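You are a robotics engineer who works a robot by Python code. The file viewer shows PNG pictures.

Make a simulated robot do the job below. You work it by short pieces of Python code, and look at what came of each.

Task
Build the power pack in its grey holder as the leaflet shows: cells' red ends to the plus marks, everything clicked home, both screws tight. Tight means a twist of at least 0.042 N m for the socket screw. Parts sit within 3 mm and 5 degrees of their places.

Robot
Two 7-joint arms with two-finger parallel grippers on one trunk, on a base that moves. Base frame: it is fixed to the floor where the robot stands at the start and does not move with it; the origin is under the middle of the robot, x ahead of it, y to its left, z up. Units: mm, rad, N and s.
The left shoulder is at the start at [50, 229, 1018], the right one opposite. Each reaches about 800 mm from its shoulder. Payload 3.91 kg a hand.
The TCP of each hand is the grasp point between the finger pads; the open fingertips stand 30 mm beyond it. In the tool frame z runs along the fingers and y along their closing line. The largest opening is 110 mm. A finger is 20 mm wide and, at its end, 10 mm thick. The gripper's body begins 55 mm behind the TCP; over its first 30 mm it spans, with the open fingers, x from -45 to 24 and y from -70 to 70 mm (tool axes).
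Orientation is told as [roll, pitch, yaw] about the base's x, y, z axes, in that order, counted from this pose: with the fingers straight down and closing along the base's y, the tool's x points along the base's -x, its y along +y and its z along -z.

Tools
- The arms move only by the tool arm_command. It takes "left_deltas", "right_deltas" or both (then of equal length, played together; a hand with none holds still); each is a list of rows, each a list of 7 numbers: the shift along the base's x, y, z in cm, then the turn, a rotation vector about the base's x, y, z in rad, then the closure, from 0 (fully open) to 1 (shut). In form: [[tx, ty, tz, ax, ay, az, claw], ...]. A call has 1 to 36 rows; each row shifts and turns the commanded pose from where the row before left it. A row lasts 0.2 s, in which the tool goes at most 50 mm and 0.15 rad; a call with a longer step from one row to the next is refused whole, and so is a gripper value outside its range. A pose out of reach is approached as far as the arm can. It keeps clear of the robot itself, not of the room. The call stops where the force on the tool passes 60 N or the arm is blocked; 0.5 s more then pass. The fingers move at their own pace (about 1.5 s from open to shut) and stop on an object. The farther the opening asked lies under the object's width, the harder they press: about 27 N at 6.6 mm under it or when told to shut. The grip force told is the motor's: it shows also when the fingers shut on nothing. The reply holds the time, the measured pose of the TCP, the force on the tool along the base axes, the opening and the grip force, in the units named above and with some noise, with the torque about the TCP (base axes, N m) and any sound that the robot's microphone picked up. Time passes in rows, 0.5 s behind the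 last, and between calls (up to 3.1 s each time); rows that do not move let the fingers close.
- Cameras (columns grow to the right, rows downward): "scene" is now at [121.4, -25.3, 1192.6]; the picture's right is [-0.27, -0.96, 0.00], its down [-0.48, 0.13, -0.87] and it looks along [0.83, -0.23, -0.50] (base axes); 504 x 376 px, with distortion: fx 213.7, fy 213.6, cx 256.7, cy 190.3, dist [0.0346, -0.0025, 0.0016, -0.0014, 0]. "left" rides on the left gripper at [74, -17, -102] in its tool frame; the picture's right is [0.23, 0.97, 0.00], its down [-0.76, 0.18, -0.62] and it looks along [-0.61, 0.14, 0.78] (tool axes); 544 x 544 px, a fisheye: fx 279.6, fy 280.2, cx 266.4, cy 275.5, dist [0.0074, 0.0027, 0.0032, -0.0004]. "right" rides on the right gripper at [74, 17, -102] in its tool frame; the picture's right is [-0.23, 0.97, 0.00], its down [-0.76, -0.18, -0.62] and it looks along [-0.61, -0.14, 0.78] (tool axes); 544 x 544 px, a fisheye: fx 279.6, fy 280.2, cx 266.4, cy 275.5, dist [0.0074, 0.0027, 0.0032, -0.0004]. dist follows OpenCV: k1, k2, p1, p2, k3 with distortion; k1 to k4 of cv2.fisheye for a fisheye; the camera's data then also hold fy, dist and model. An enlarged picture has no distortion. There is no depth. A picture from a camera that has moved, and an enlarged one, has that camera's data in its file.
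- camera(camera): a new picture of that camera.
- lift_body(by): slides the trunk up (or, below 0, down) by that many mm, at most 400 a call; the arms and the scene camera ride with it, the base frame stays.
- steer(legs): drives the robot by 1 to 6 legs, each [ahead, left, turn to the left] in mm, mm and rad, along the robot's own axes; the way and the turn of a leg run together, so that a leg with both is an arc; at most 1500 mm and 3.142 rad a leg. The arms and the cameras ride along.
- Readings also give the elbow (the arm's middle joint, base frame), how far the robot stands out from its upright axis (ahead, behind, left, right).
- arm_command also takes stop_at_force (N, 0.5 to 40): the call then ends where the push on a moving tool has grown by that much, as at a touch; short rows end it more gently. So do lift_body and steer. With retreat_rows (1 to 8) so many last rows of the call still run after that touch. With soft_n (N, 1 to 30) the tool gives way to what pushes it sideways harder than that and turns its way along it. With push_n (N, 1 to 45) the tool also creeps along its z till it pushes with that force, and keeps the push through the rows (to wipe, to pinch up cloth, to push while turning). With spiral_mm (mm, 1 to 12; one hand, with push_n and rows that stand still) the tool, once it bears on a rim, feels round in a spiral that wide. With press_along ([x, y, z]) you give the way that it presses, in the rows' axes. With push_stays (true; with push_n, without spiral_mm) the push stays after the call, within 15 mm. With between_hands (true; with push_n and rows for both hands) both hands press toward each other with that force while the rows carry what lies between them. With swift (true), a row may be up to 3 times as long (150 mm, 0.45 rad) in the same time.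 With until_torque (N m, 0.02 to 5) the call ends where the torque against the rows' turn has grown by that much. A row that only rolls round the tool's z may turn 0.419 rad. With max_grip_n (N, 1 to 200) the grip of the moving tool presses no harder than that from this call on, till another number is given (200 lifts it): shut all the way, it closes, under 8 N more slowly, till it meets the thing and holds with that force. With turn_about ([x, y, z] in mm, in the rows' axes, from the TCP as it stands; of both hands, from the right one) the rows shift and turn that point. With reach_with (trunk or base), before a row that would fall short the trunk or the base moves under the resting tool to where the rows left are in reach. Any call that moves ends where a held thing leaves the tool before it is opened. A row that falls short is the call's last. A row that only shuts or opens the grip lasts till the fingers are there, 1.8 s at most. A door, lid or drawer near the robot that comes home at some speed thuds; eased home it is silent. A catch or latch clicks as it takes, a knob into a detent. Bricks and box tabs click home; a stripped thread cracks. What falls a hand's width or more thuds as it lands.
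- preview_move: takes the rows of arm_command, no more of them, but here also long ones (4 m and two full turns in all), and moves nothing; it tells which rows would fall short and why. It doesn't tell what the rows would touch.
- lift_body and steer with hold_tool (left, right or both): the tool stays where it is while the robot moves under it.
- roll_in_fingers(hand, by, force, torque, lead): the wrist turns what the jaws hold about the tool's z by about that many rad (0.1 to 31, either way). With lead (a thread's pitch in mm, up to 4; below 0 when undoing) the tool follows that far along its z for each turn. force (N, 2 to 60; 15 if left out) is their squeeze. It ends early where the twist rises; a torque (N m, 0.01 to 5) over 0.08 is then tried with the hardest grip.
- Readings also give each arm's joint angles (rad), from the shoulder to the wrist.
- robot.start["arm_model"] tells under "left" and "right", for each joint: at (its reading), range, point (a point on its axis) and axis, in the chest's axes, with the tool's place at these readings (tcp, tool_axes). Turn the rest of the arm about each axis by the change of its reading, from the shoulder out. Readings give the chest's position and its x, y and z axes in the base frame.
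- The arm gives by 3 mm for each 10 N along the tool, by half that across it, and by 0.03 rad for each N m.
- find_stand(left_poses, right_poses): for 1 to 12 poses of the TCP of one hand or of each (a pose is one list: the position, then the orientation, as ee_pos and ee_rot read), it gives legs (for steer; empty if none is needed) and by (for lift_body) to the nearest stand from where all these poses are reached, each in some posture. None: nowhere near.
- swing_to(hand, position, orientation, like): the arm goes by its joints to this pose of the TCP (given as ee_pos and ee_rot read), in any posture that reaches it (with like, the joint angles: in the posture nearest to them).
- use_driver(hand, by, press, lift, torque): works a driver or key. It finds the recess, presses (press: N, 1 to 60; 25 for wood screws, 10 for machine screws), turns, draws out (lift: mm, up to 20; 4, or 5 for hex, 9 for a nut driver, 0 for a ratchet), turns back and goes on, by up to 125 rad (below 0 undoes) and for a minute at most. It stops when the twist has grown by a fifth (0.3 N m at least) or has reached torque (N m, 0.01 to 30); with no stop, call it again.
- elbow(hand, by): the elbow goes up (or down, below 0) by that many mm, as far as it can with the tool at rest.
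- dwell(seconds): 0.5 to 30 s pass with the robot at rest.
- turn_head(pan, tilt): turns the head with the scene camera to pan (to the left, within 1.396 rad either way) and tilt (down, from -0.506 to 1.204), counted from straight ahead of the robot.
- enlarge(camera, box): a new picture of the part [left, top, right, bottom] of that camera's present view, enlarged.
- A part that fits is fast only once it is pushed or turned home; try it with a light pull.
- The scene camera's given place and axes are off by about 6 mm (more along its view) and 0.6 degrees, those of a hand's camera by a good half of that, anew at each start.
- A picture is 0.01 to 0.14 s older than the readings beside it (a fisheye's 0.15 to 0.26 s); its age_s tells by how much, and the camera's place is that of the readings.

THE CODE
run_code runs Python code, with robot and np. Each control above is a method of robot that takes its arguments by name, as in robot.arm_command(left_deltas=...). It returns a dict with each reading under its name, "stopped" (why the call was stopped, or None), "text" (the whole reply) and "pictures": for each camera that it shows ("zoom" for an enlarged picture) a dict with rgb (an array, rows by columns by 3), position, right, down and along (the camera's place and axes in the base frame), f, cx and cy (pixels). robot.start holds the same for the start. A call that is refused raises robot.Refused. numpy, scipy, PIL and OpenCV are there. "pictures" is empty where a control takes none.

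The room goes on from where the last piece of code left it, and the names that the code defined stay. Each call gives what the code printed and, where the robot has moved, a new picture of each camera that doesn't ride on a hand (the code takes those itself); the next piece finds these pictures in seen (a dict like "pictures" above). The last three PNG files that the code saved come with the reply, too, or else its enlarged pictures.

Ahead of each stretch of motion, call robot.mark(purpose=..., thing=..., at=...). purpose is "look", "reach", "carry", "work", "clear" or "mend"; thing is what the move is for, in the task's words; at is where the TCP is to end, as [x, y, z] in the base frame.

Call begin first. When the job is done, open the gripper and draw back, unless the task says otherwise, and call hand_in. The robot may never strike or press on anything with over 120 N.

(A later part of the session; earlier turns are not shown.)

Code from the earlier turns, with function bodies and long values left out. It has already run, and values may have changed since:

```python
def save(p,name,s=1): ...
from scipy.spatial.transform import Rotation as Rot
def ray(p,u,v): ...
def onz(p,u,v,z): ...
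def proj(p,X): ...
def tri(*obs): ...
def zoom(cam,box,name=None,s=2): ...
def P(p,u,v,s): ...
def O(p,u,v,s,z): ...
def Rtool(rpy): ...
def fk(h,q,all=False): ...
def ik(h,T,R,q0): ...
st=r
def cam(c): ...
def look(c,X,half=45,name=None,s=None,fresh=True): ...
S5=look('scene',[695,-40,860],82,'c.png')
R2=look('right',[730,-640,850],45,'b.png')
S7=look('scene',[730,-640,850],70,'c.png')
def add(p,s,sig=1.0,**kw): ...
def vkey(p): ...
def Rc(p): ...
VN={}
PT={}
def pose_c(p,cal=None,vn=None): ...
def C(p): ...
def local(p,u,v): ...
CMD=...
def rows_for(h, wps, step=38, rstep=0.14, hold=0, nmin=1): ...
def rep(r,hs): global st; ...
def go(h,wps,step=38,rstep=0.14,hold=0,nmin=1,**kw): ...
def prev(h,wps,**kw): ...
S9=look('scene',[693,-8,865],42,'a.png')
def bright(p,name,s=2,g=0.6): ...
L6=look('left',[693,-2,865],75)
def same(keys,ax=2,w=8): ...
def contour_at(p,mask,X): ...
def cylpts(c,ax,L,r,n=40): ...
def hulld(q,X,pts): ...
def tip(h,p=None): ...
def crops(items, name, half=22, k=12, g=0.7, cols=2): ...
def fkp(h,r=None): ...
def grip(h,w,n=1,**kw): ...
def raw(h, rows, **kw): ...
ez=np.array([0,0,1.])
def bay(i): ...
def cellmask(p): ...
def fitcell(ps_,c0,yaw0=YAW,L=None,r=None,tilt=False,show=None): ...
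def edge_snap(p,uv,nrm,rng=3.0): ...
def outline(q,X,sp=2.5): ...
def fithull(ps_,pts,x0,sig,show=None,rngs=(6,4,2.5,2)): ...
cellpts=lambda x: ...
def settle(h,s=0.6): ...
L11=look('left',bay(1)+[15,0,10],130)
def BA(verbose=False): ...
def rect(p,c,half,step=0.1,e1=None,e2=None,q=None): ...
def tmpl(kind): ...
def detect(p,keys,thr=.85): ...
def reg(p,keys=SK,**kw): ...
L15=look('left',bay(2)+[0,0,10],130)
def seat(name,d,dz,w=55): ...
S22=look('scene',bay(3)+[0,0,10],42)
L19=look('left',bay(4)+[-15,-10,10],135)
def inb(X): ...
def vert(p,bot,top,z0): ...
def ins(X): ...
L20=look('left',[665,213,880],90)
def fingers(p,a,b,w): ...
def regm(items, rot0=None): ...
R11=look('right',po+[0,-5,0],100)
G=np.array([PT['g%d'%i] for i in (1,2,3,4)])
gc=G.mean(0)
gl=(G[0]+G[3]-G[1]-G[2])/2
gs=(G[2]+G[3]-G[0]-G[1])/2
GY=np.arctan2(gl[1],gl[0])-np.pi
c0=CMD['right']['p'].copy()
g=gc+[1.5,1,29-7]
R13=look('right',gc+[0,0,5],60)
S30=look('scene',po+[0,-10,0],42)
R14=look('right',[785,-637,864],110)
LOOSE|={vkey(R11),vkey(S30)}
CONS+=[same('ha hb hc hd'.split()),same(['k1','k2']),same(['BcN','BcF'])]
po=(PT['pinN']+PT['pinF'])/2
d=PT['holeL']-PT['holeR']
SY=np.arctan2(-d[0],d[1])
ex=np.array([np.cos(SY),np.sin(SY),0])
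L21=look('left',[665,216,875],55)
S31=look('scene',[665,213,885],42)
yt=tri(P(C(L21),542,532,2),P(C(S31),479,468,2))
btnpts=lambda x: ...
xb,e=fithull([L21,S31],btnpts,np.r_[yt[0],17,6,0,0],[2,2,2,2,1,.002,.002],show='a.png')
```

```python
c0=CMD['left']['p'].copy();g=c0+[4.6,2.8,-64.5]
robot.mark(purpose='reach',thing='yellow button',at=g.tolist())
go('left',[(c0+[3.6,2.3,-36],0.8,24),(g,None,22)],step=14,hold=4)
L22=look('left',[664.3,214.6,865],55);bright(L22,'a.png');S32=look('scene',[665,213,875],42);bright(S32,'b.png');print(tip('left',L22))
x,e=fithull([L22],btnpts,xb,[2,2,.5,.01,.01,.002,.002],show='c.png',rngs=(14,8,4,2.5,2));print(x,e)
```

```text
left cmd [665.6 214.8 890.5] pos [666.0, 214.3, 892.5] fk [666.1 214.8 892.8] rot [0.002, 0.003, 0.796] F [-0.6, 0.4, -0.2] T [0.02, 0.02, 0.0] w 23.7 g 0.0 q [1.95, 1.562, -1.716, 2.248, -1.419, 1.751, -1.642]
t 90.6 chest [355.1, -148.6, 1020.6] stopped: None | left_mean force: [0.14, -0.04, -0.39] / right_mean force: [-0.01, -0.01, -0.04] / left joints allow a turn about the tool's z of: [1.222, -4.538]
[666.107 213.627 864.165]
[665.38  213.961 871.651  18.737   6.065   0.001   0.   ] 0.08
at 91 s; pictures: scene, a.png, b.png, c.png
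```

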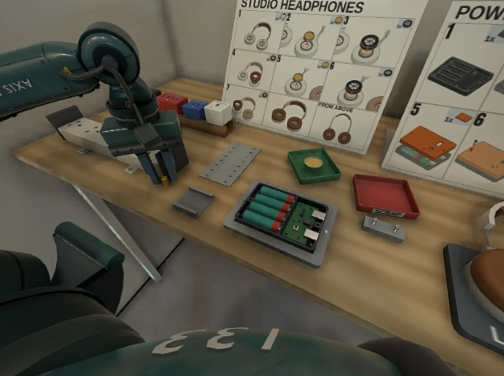

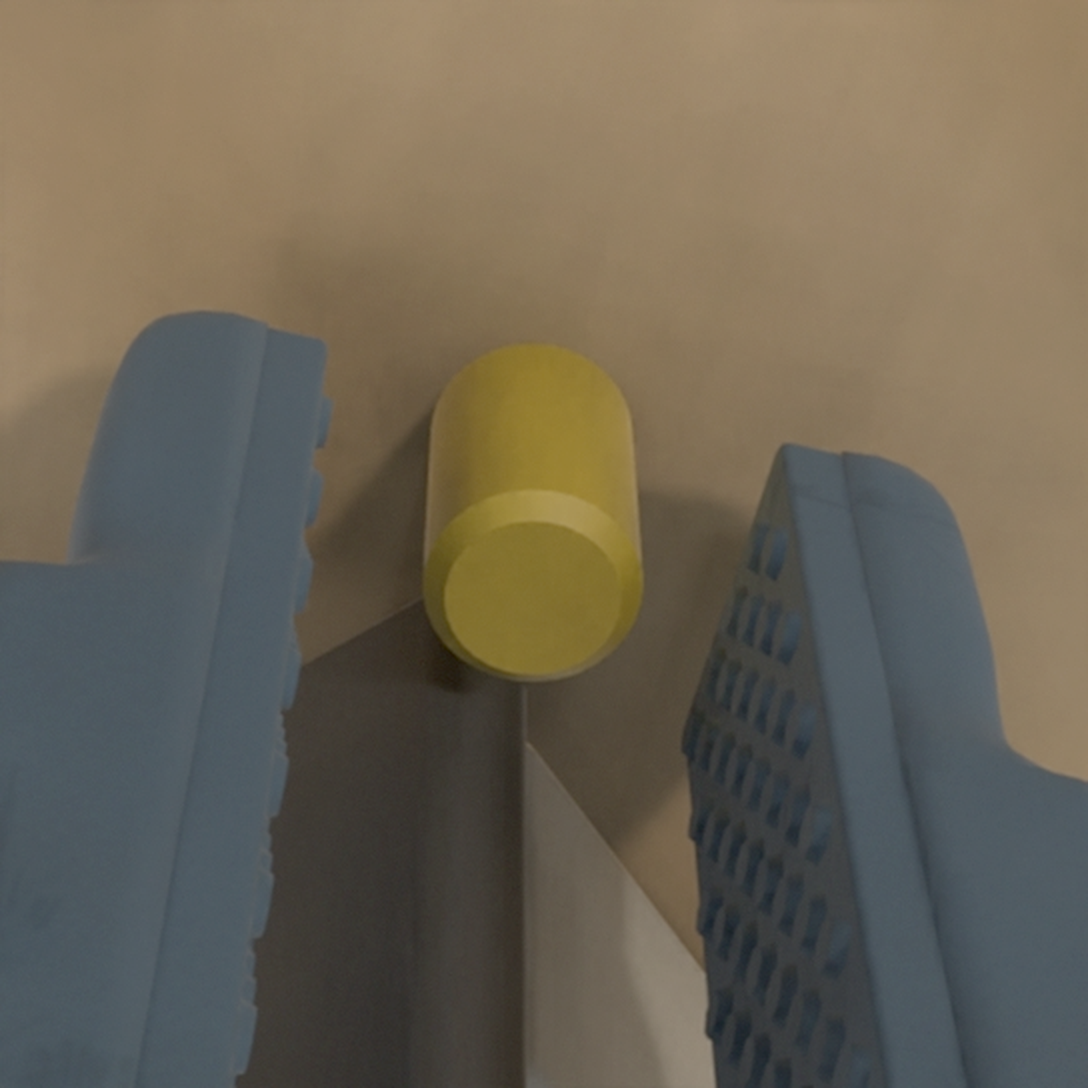

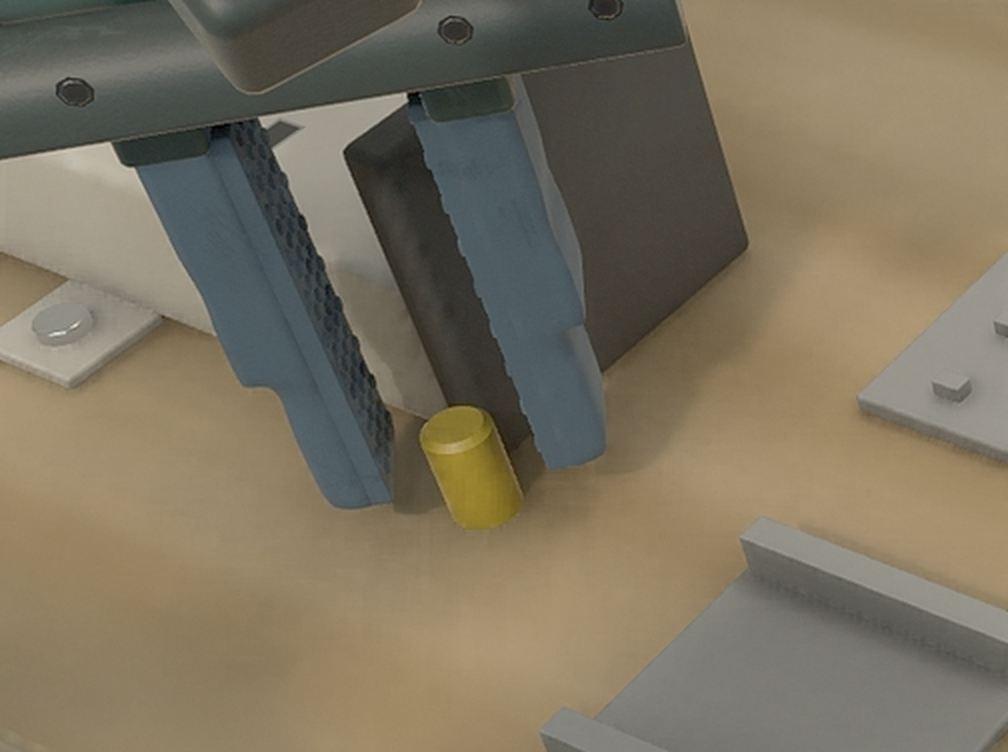

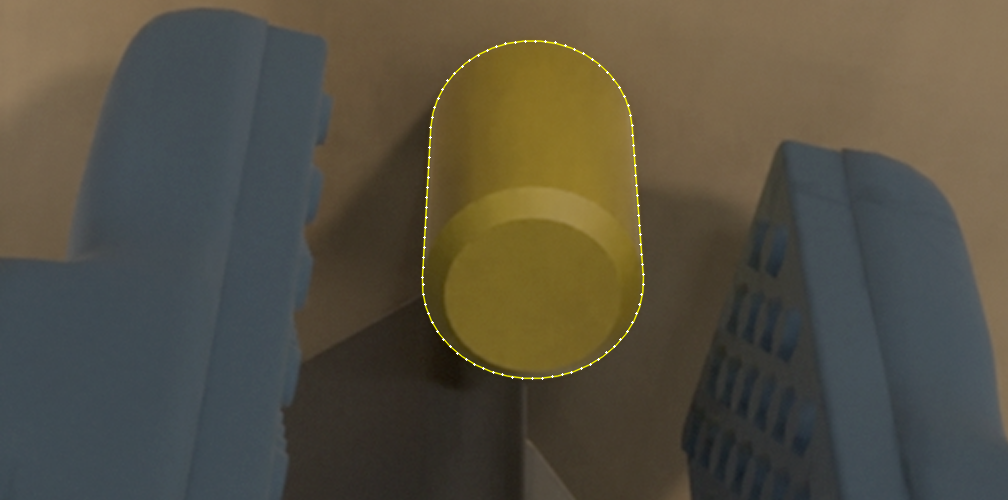

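```python
raw('left',[[-.6,.4,-1.2,20],[0,0,0,20],[0,0,0,3],[0,0,0,3]])
L23=look('left',[664.3,214.6,865],55);tp=tip('left',L23)
x,e=fithull([L23],btnpts,x,[2,2,.5,.01,.01,.002,.002],rngs=(8,4,2.5,2));print(x,e,tp);inh=x[:3]-tp;print('in hand',inh)
c0=CMD['left']['p'].copy();t=np.r_[PT['stem'][:2],869.3+18.7]-inh+[0.8,0,27.2]
assert 9<st['left_grip_width']<13
robot.mark(purpose='carry',thing='yellow button',at=t.tolist())
go('left',[(c0+[-2,-3,25],None,None),([664,120,955],None,None),(t+[0,25,42],None,None),(t+[0,0,22],None,None),(t+[0,0,9],None,None)],step=30,hold=4)
L24=look('left',po+[-5,-15,3],100);bright(L24,'a.png');S33=look('scene',po+[0,-10,0],42);bright(S33,'b.png');print(tip('left',L24)+inh)
```

```text
left cmd [665.  215.2 889.3] pos [665.8, 215.4, 889.4] fk [665.6 215.4 890.7] rot [0.0, 0.003, 0.799] F [0.2, 0.2, -0.2] T [0.03, -0.03, 0.02] w 10.8 g 20.5 q [1.944, 1.566, -1.717, 2.25, -1.424, 1.747, -1.646]
t 91.8 chest [355.2, -148.6, 1020.6] stopped: None | left_mean force: [-0.03, 0.53, -0.1] / right_mean force: [0.1, -0.29, 0.0] / left joints allow a turn about the tool's z of: [1.222, -4.538]
[665.498 215.036 871.423  18.737   6.064   0.     -0.   ] 0.22 [665.592 215.092 862.823]
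in hand [-0.094 -0.056  8.6  ]
left cmd [678.5 -65.1 915.6] pos [677.9, -64.6, 915.7] fk [678.6 -64.8 916.3] rot [0.0, 0.003, 0.799] F [0.0, 0.4, 0.4] T [0.02, -0.03, 0.0] w 10.8 g 19.9 q [2.009, 0.583, -1.71, 2.168, -1.206, 1.457, -0.803]
t 95.3 chest [355.1, -148.6, 1020.9] stopped: None | left_mean force: [0.25, -0.08, 0.03] / right_mean force: [-0.36, 0.25, 0.07] / left joints allow a turn about the tool's z of: [2.269, -4.538]
[678.253 -66.008 896.517]
at 95 s; pictures: scene, a.png, b.png
```

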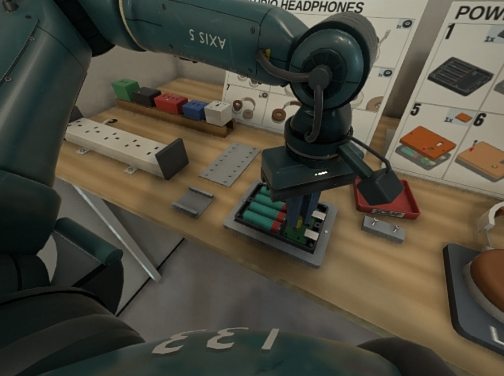

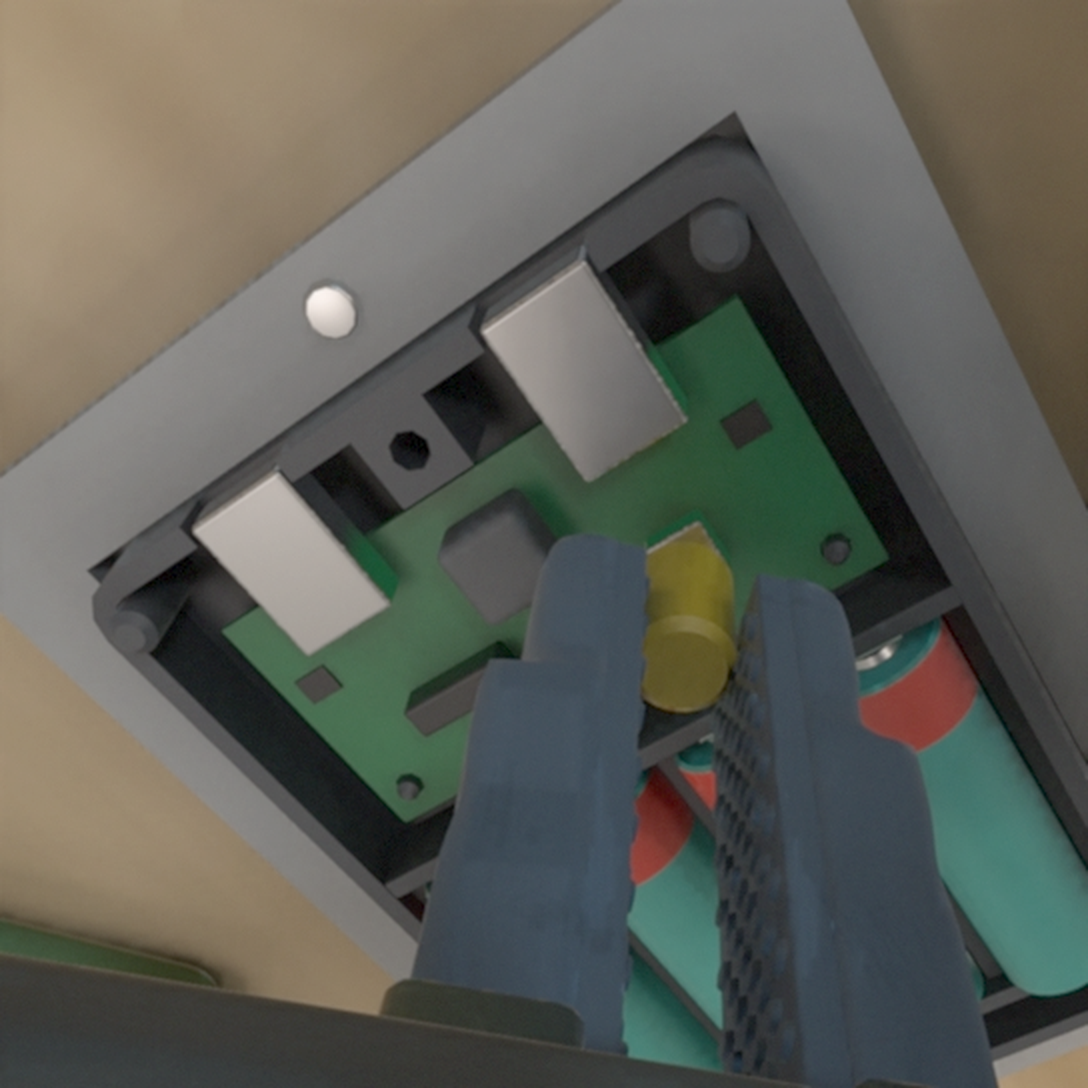

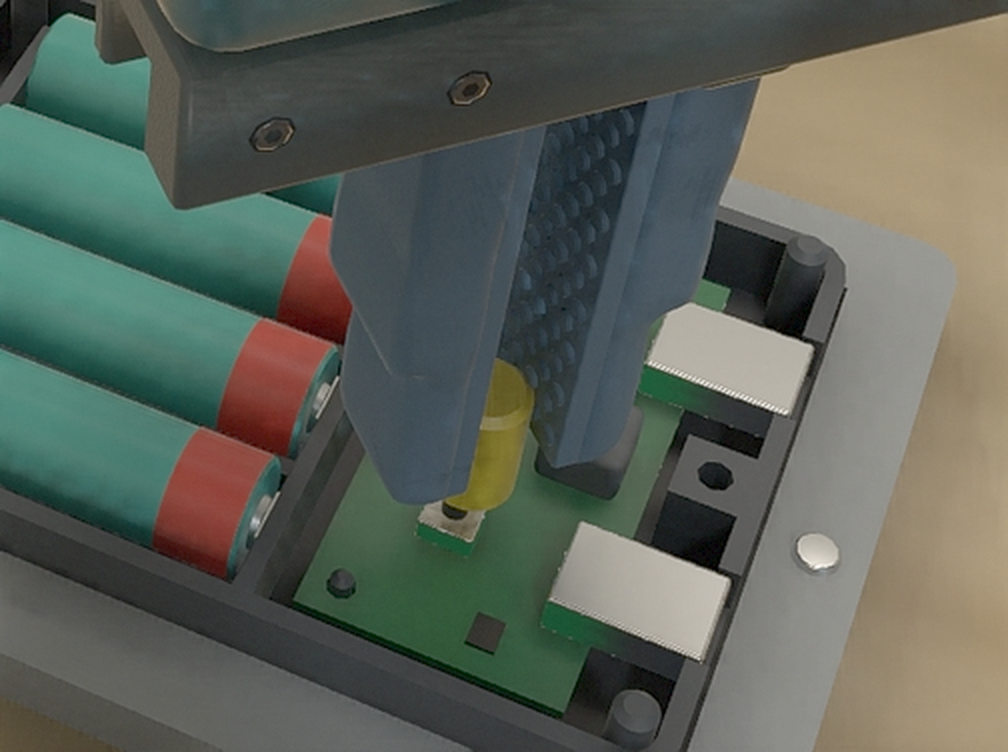

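```python
reg(L24,['holeR'],pinN=(838,551),pinF=(407,791),BcN=(890,558),BcF=(406,823),postNR=(721,242),postFR=(128,636))
reg(S33,['holeR'],pinN=(342,577),BcN=(293,600),postNR=(636,707),postFR=(807,248))
L25=look('left',tip('left',L24),45)
x0=np.r_[tip('left',L24)+inh,18.74,6.06,0,0];print(x0[:3])
x,e=fithull([L25,S33],btnpts,x0,[2,2,1,.01,.01,.02,.02],show='a.png',rngs=(5,3,2,2));print(x,e,'bottom',x[:2]-18.7*x[5:7],PT['stem'])
```

```text
reg left {'holeR': 0.7, 'pinN': 1.5, 'pinF': 1.4, 'BcN': 0.7, 'BcF': 1.2, 'postNR': 0.4, 'postFR': 2.2} [ 0.87 -0.45 -1.49] [0.005 0.004 0.005]
reg scene {'holeR': 0.1, 'pinN': 0.3, 'BcN': 0.1, 'postNR': 0.5, 'postFR': 0.2} [ 0.68 -0.59  0.92] [-0.001  0.002  0.002]
[678.31  -65.668 895.18 ]
[678.1   -66.314 896.509  18.74    6.058   0.004  -0.007] 0.2 bottom [678.018 -66.178] [677.566 -65.153 874.53 ]
at 95 s; pictures: a.png
```

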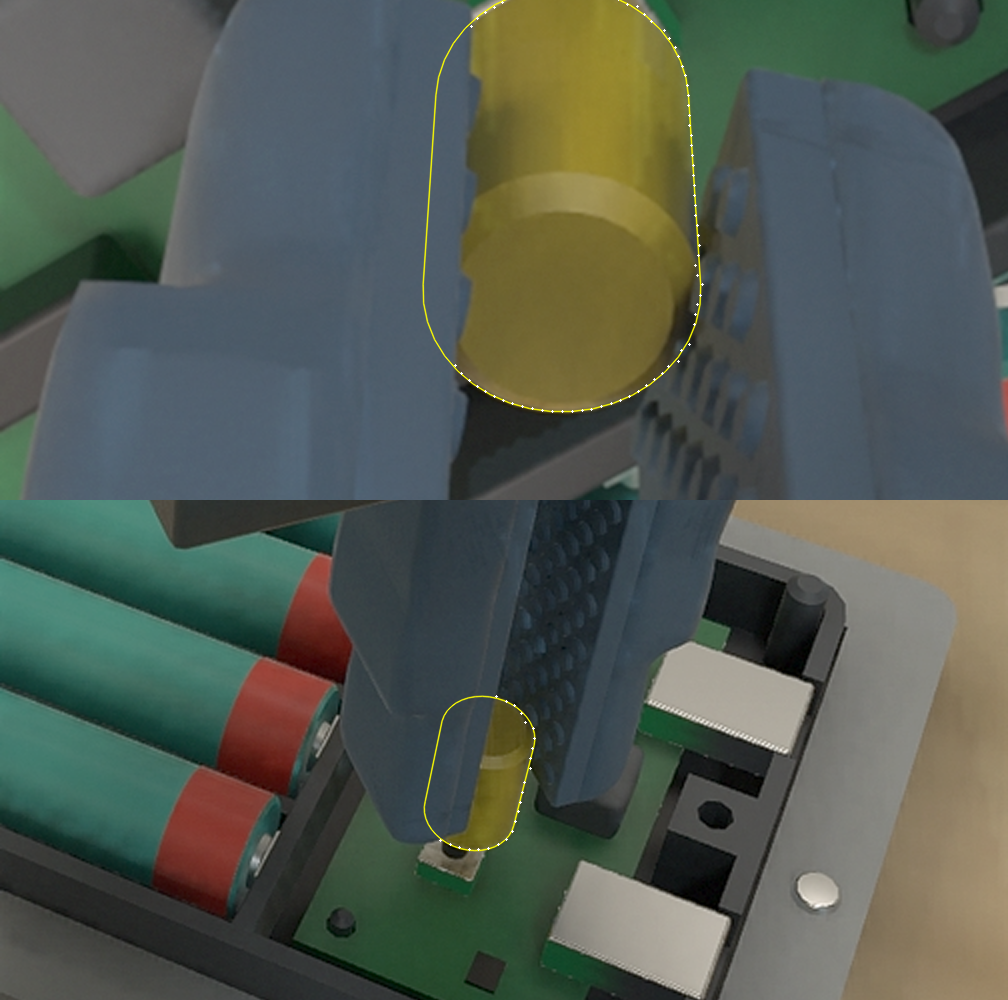

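```python
add(L24,2,holeR=(409,450),pinN=(838,551),pinF=(407,791),BcN=(890,558),BcF=(406,823),postNR=(721,242),postFR=(128,636),k3=(746,423.5),k4=(319,684),hc=(405,712),hb=(425,736),BdN=(738,295),BdF=(221,631))
add(S30,2,k3=(486,618),k4=(636,268),BdN=(566,695),BdF=(731,274))
LOOSE.add(vkey(L24));CONS+=[same(['k1','k2','k3','k4']),same(['BcN','BcF','BdN','BdF'])]
BA()
po=(PT['pinN']+PT['pinF'])/2
for k in 'stem ha hb hc hd k1 BcN BcF BdN pinN soN holeR postFR'.split():print(k,PT[k].round(1),ins(PT[k]))
print(Rc(L24)@VN[vkey(L24)][:3],Rc(L24)@VN[vkey(L24)][3:])
reg(S33,['holeR'],pinN=(342,577),BcN=(293,600),postNR=(636,707),postFR=(807,248),k3=(485,631))
x0=np.r_[tip('left',L24)+inh,18.74,6.06,0,0];print(x0[:3])
x,e=fithull([L25,S33],btnpts,x0,[2,2,1,.01,.01,.02,.02],rngs=(5,3,2,2));print(x,e,'bottom',x[:2]-18.7*x[5:7],PT['stem'])
```

```text
mean 0.75 worst [('rivL', 'left', 5, 3.2), ('pinN', 'left', 0, 3.0), ('ha', 'scene', 23, 3.0), ('postFR', 'left', 24, 2.8)]
scene [ 3.55 -0.68 11.03] [ 0.58 -0.11  0.38]
left [-0.46  2.5  -1.29] [ 0.23 -0.07 -0.3 ]
right [ 1.66  1.74 -2.45] [-0.19 -0.37 -0.43]
stem [677.5 -65.1 874.5] [-19.   -9.9 874.5]
ha [705.6 -62.2 871.4] [  9.2  -7.7 871.4]
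hb [721.1 -62.1 871.5] [ 24.7  -8.  871.5]
hc [721.1 -66.4 871.5] [ 24.6 -12.4 871.5]
hd [705.7 -66.6 871.5] [  9.2 -12.1 871.5]
k1 [690.8 -56.9 866.5] [ -5.4  -2.1 866.5]
BcN [656.1 -50.8 866. ] [-40.   5. 866.]
BcF [736.  -48.8 866. ] [ 39.9   4.9 866. ]
BdN [657.2 -88.9 866.1] [-39.9 -33.1 866.1]
pinN [661.2 -55.6 867.6] [-35.    0.  867.6]
soN [661.2 -55.6 862.6] [-35.    0.  862.6]
holeR [697.4 -95.3 872.7] [  0.1 -40.6 872.7]
postFR [739.7 -95.2 877.2] [ 42.4 -41.7 877.2]
[ 0.412 -0.265 -1.503] [0.005 0.001 0.003]
reg scene {'holeR': 0.3, 'pinN': 0.6, 'BcN': 0.6, 'postNR': 0.3, 'postFR': 0.1, 'k3': 0.4} [ 0.39 -0.48  0.79] [-0.     0.001  0.002]
[678.274 -65.573 895.267]
[678.003 -66.286 896.681  18.74    6.058   0.001  -0.009] 0.2 bottom [677.989 -66.111] [677.513 -65.106 874.544]
at 95 s; pictures: none, as the robot has not moved
```

```python
print('rib NR',tri(P(C(L19),214,146,2),P(C(S5),657,613,2),P(C(L11),148,359,2),P(C(L6),305,477,2)))
print('rib NL',tri(P(C(L19),248,153,2),P(C(S5),632,617,2),P(C(L11),177,364,2),P(C(L6),333,486,2)))
print('rib FL',tri(P(C(L19),257,614,2),P(C(S5),664,313,2),P(C(L15),1030,384,2)))
print('rib FR',tri(P(C(L19),232,612,2),P(C(S5),682,310,2),P(C(L15),1059,390,2)))
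print('floor',PT['p1'],'board on table',PT['bc1'],PT['g1'])
crops([(S9,870,355),(S30,511,220),(S22,812,465),(S30,342,568),(S30,700,650),(S30,560,692)],'a.png',half=25,k=8,g=.5,cols=3)
zoom('scene',[440,95,504,143],'b.png')
```

```text
rib NR (array([661.3, -86.6, 863.2]), [0.17, 0.21, 0.31, 0.25])
rib NL (array([661.1, -81.8, 863.7]), [0.14, 0.41, 0.24, 0.04])
rib FL (array([732.9, -79.8, 863.1]), [0.14, 0.4, 0.41])
rib FR (array([733.2, -84.4, 863.3]), [0.36, 0.35, 0.01])
floor [662.437 -33.49  860.247] board on table [ 862.813 -622.647  854.511] [ 669.215 -657.641  869.218]
at 95 s; pictures: a.png, b.png
```

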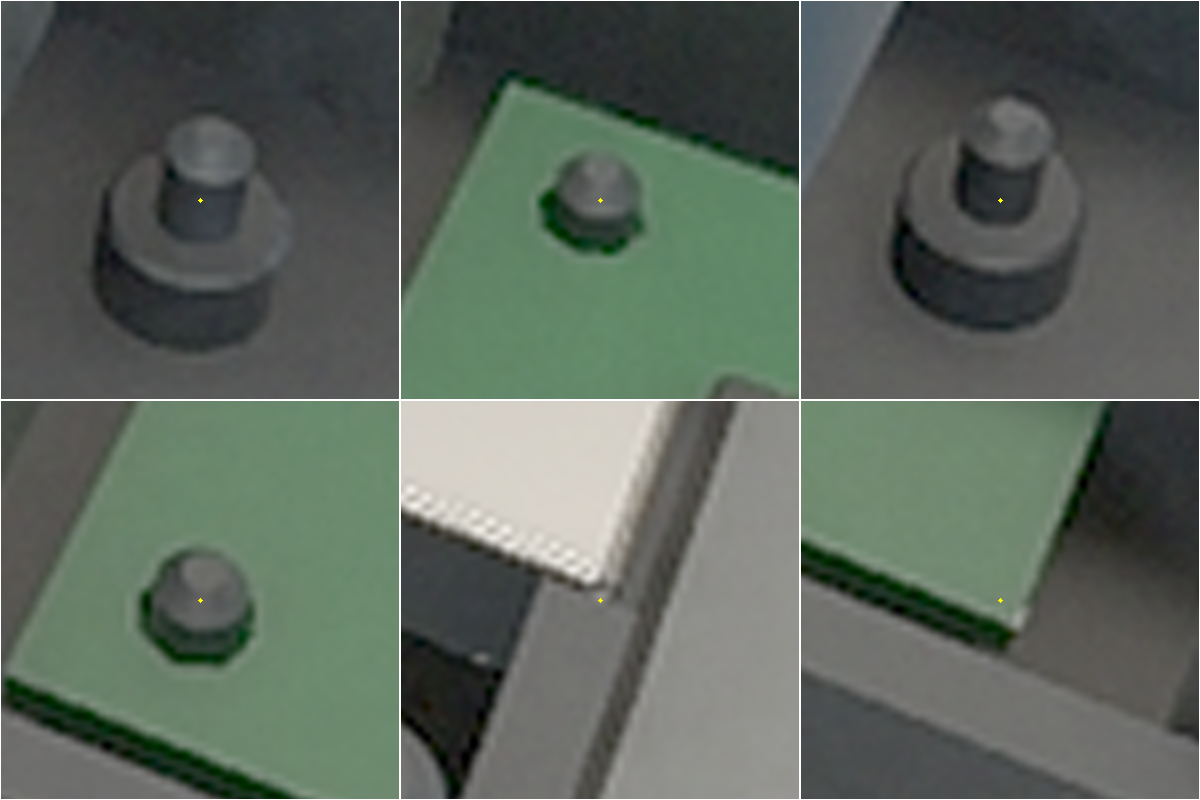

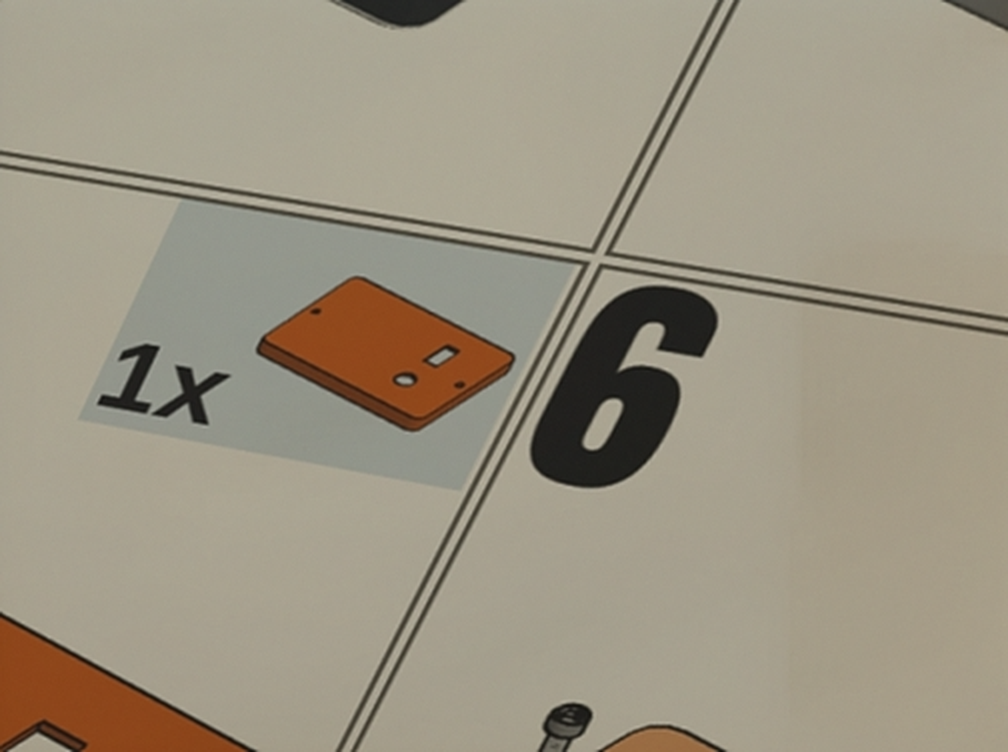

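```python
robot.mark(purpose='work',thing='yellow button',at=(CMD['left']['p']+[-.5,.85,-8]).tolist())
r=raw('left',[[-.5,.85,-1,3]]+[[0,0,-1,3]]*10+[[0,0,0,3]]*3,stop_at_force=10)
L26=look('left',po+[-5,-15,3],100);bright(L26,'a.png');S34=look('scene',po+[0,-10,0],42);bright(S34,'b.png');print(tip('left',L26)+inh)
```

```text
left cmd [678.  -64.2 904.6] pos [678.4, -63.3, 907.3] fk [678.8 -64.2 908.5] rot [-0.001, 0.003, 0.799] F [-0.5, 0.2, 4.9] T [-0.02, 0.01, 0.0] w 10.8 g 20.2 q [1.993, 0.585, -1.721, 2.176, -1.229, 1.445, -0.798]
t 98.3 chest [354.9, -148.6, 1020.9] stopped: None | left_mean force: [0.08, 1.28, 5.27] / right_mean force: [0.06, 0.25, -0.06] / left joints allow a turn about the tool's z of: [2.269, -4.538]
[677.742 -66.275 889.05 ]
at 98 s; pictures: scene, a.png, b.png
```

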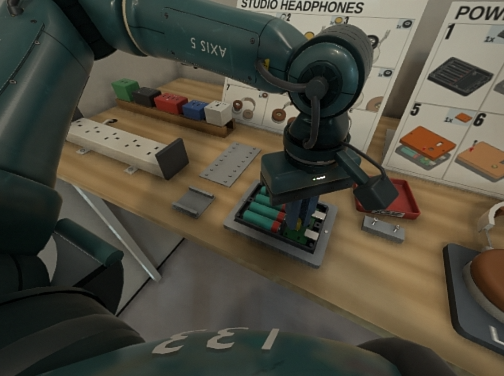

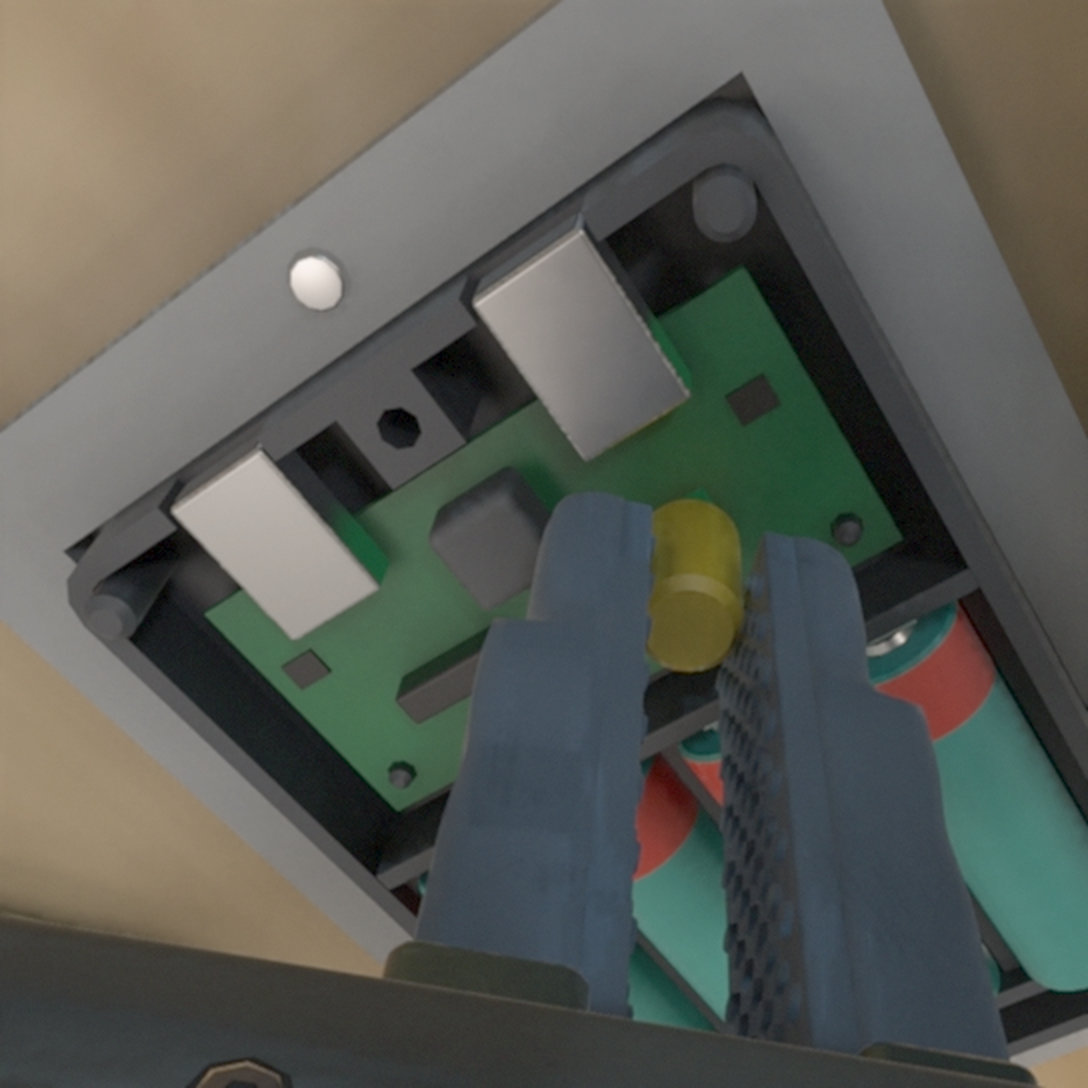

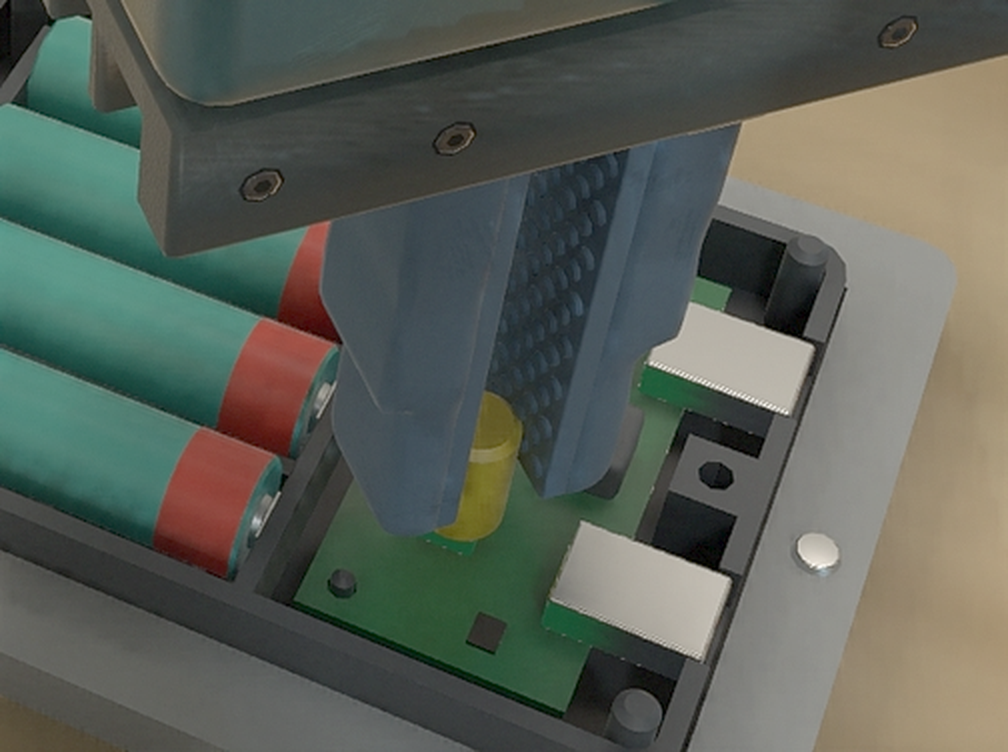

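```python
r=raw('left',[[0,0,-1,3]]*3+[[0,0,0,3]]*3,stop_at_force=12)
S35=look('scene',po+[0,-10,0],42);bright(S35,'b.png');print(tip('left')+inh)
```

```text
left cmd [678.  -64.2 901.6] pos [677.9, -64.1, 906.8] fk [677.7 -63.8 906.9] rot [-0.003, -0.001, 0.797] F [0.7, 0.8, 9.4] T [0.03, 0.03, -0.01] w 10.8 g 19.9 q [1.991, 0.586, -1.723, 2.182, -1.234, 1.443, -0.794]
t 99.7 chest [354.8, -148.7, 1020.9] stopped: None | left_mean force: [0.55, 0.88, 9.96] / right_mean force: [-0.19, -0.08, 0.27] / left joints allow a turn about the tool's z of: [2.269, -4.538] / heard: snap
[676.214 -65.009 888.304]
at 100 s; pictures: scene, b.png
```

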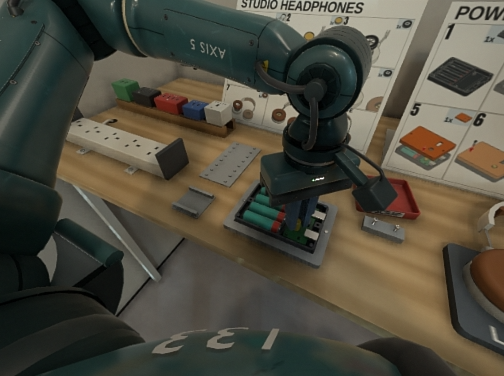

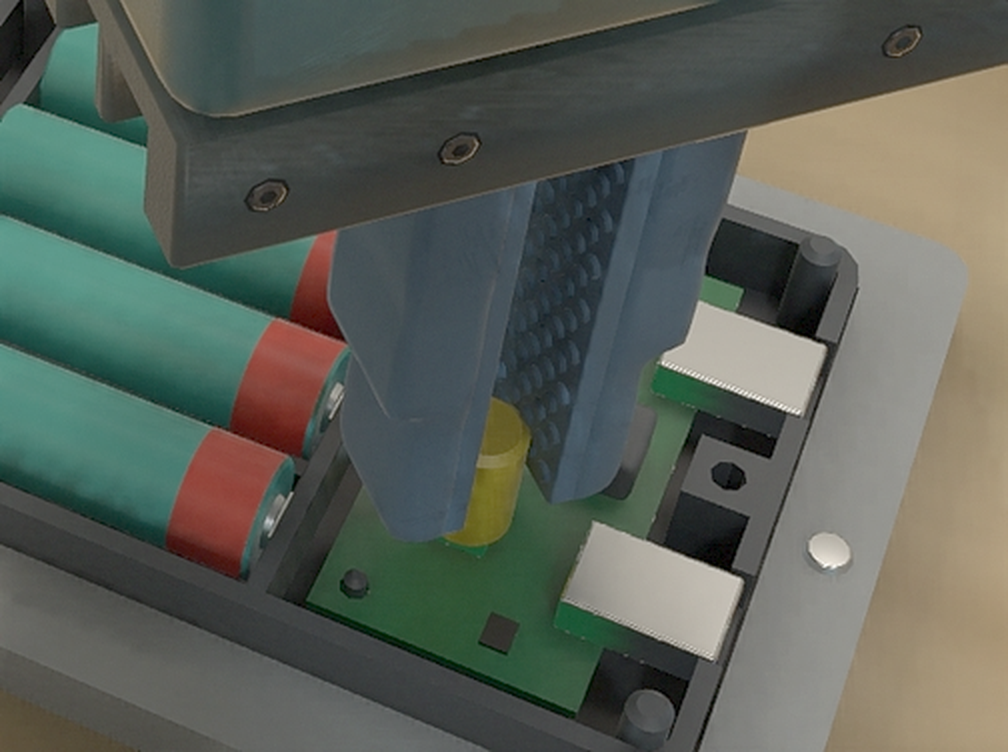

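```python
r=raw('left',[[0,0,3,3],[0,0,2,3],[0,0,1.4,3]]+[[0,0,0,3]]*4)
mf=r['left_mean force'];print(mf)
if mf[2]<-0.9:
    robot.mark(purpose='clear',thing='yellow button',at=[690,215,990])
    raw('left',[[0,0,-1,3],[0,0,0,17]])
    c0=CMD['left']['p'].copy()
    go('left',[(c0+[0,0,18],None,17),(c0+[3,60,55],None,20),([690,215,990],None,20)],step=36)
S36=look('scene',po+[0,-10,0],42);bright(S36,'b.png')
```

```text
left cmd [678.  -64.2 908. ] pos [677.4, -63.6, 907.4] fk [677.8 -64.  908.5] rot [-0.002, 0.005, 0.798] F [-0.4, 0.9, -1.9] T [-0.03, -0.01, -0.02] w 10.8 g 19.6 q [1.993, 0.585, -1.719, 2.18, -1.229, 1.447, -0.794]
t 101.2 chest [355.2, -148.6, 1020.9] stopped: None | left_mean force: [0.64, 0.24, -2.01] / right_mean force: [0.23, 0.09, 0.14] / left joints allow a turn about the tool's z of: [2.269, -4.538]
[0.64, 0.24, -2.01]
left cmd [678.  -64.2 907. ] pos [677.0, -63.4, 907.3] fk [677.3 -63.2 907.8] rot [-0.002, 0.005, 0.798] F [0.2, 0.2, -0.2] T [-0.03, -0.02, 0.01] w 16.9 g 0.0 q [1.991, 0.588, -1.719, 2.183, -1.23, 1.447, -0.794]
t 102.1 chest [355.2, -148.6, 1020.9] stopped: None | left joints allow a turn about the tool's z of: [2.269, -4.538]
left cmd [690. 215. 990.] pos [690.5, 215.0, 988.7] fk [690.4 214.1 989.8] rot [-0.002, 0.007, 0.798] F [0.5, 0.6, 0.1] T [-0.02, 0.04, -0.01] w 19.9 g 0.1 q [2.094, 1.389, -1.587, 2.04, -1.237, 1.967, -1.623]
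t 104.5 chest [355.2, -148.6, 1020.9] stopped: None | left joints allow a turn about the tool's z of: [1.396, -4.538]
at 105 s; pictures: scene, b.png
```

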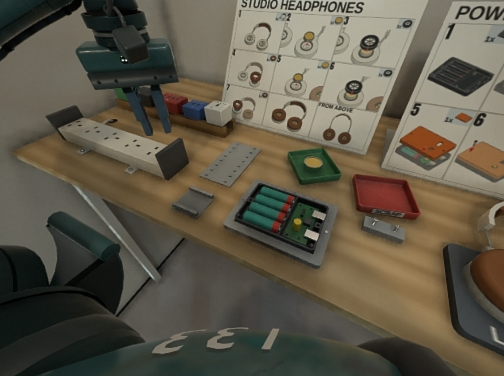

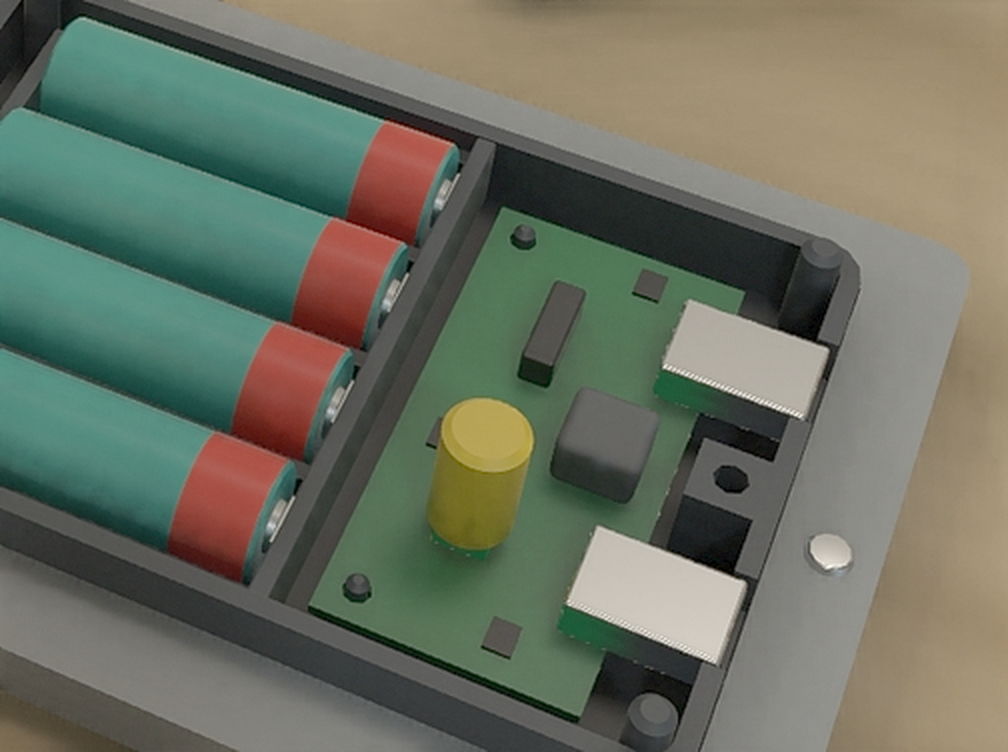

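```python
def boxpts(x):
    a=np.array([np.cos(x[3]),np.sin(x[3]),0]);b=np.cross(ez,a);R=Rot.from_rotvec([x[7],x[8],0]).as_matrix()
    return np.array([x[:3]+R@(i*a*x[4]/2+j*b*x[5]/2-k*ez*x[6]) for i in(-1,1) for j in(-1,1) for k in(0,1)])
G=np.array([PT['g%d'%i] for i in (1,2,3,4)]);gc=G.mean(0)
xg,e=fithull([R13,R2,S7],boxpts,np.r_[gc,GY,25.7,13.7,16.3,0,0],[1,1,1,.05,1,1,1,.001,.001]);print(xg,e)
R15=look('right',gc+[0,0,5],60)
x,e=fithull([R15],boxpts,xg,[2,2,1,.05,.01,.01,.01,.002,.002],rngs=(10,6,4,2.5,2),show='c.png');tp=tip('right',R15);print(x,e,tp)
d=x[:3]-[0,0,7]-tp;print(d,x[3],CMD['right']['rpy']);assert np.linalg.norm(d[:2])<4 and abs(d[2]+32)<3
c0=CMD['right']['p'].copy()
robot.mark(purpose='reach',thing='gauge',at=(c0+d).tolist())
go('right',[(c0+[d[0],d[1],-12],None,24),(c0+d,None,23)],step=12,hold=4)
R16=look('right',gc,60);bright(R16,'a.png')
x,e=fithull([R16],boxpts,x,[2,2,1,.05,.01,.01,.01,.002,.002],rngs=(14,8,4,2.5,2),show='b.png');tp=tip('right',R16);print(x,e,tp)
```

```text
[ 672.819 -671.294  869.136   -1.817   24.777   14.05    15.87    -0.      -0.   ] 0.17
[ 671.929 -671.086  870.276   -1.817   24.777   14.05    15.87    -0.      -0.001] 0.07 [ 671.044 -672.223  895.533]
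[  0.886   1.137 -32.258] -1.8171460797391488 [ 0.     0.    -1.819]
right cmd [ 675.4 -670.9  889.2] pos [674.3, -672.6, 889.3] fk [ 673.7 -671.9  889.3] rot [0.002, 0.006, -1.818] F [0.3, -0.3, -0.9] T [0.0, 0.01, 0.02] w 23.1 g 0.0 q [2.145, 1.723, -1.885, 1.833, -1.583, 1.834, -1.203]
t 106.2 chest [355.1, -148.6, 1020.9] stopped: None | left_mean force: [0.47, 0.25, -0.16] / right_mean force: [0.23, 0.08, 0.05] / right joints allow a turn about the tool's z of: [4.189, -1.745]
[ 672.77  -671.385  870.531   -1.816   24.778   14.047   15.87     0.001    0.001] 0.14 [ 671.783 -671.675  862.993]
at 106 s; pictures: scene, c.png, a.png, b.png
```

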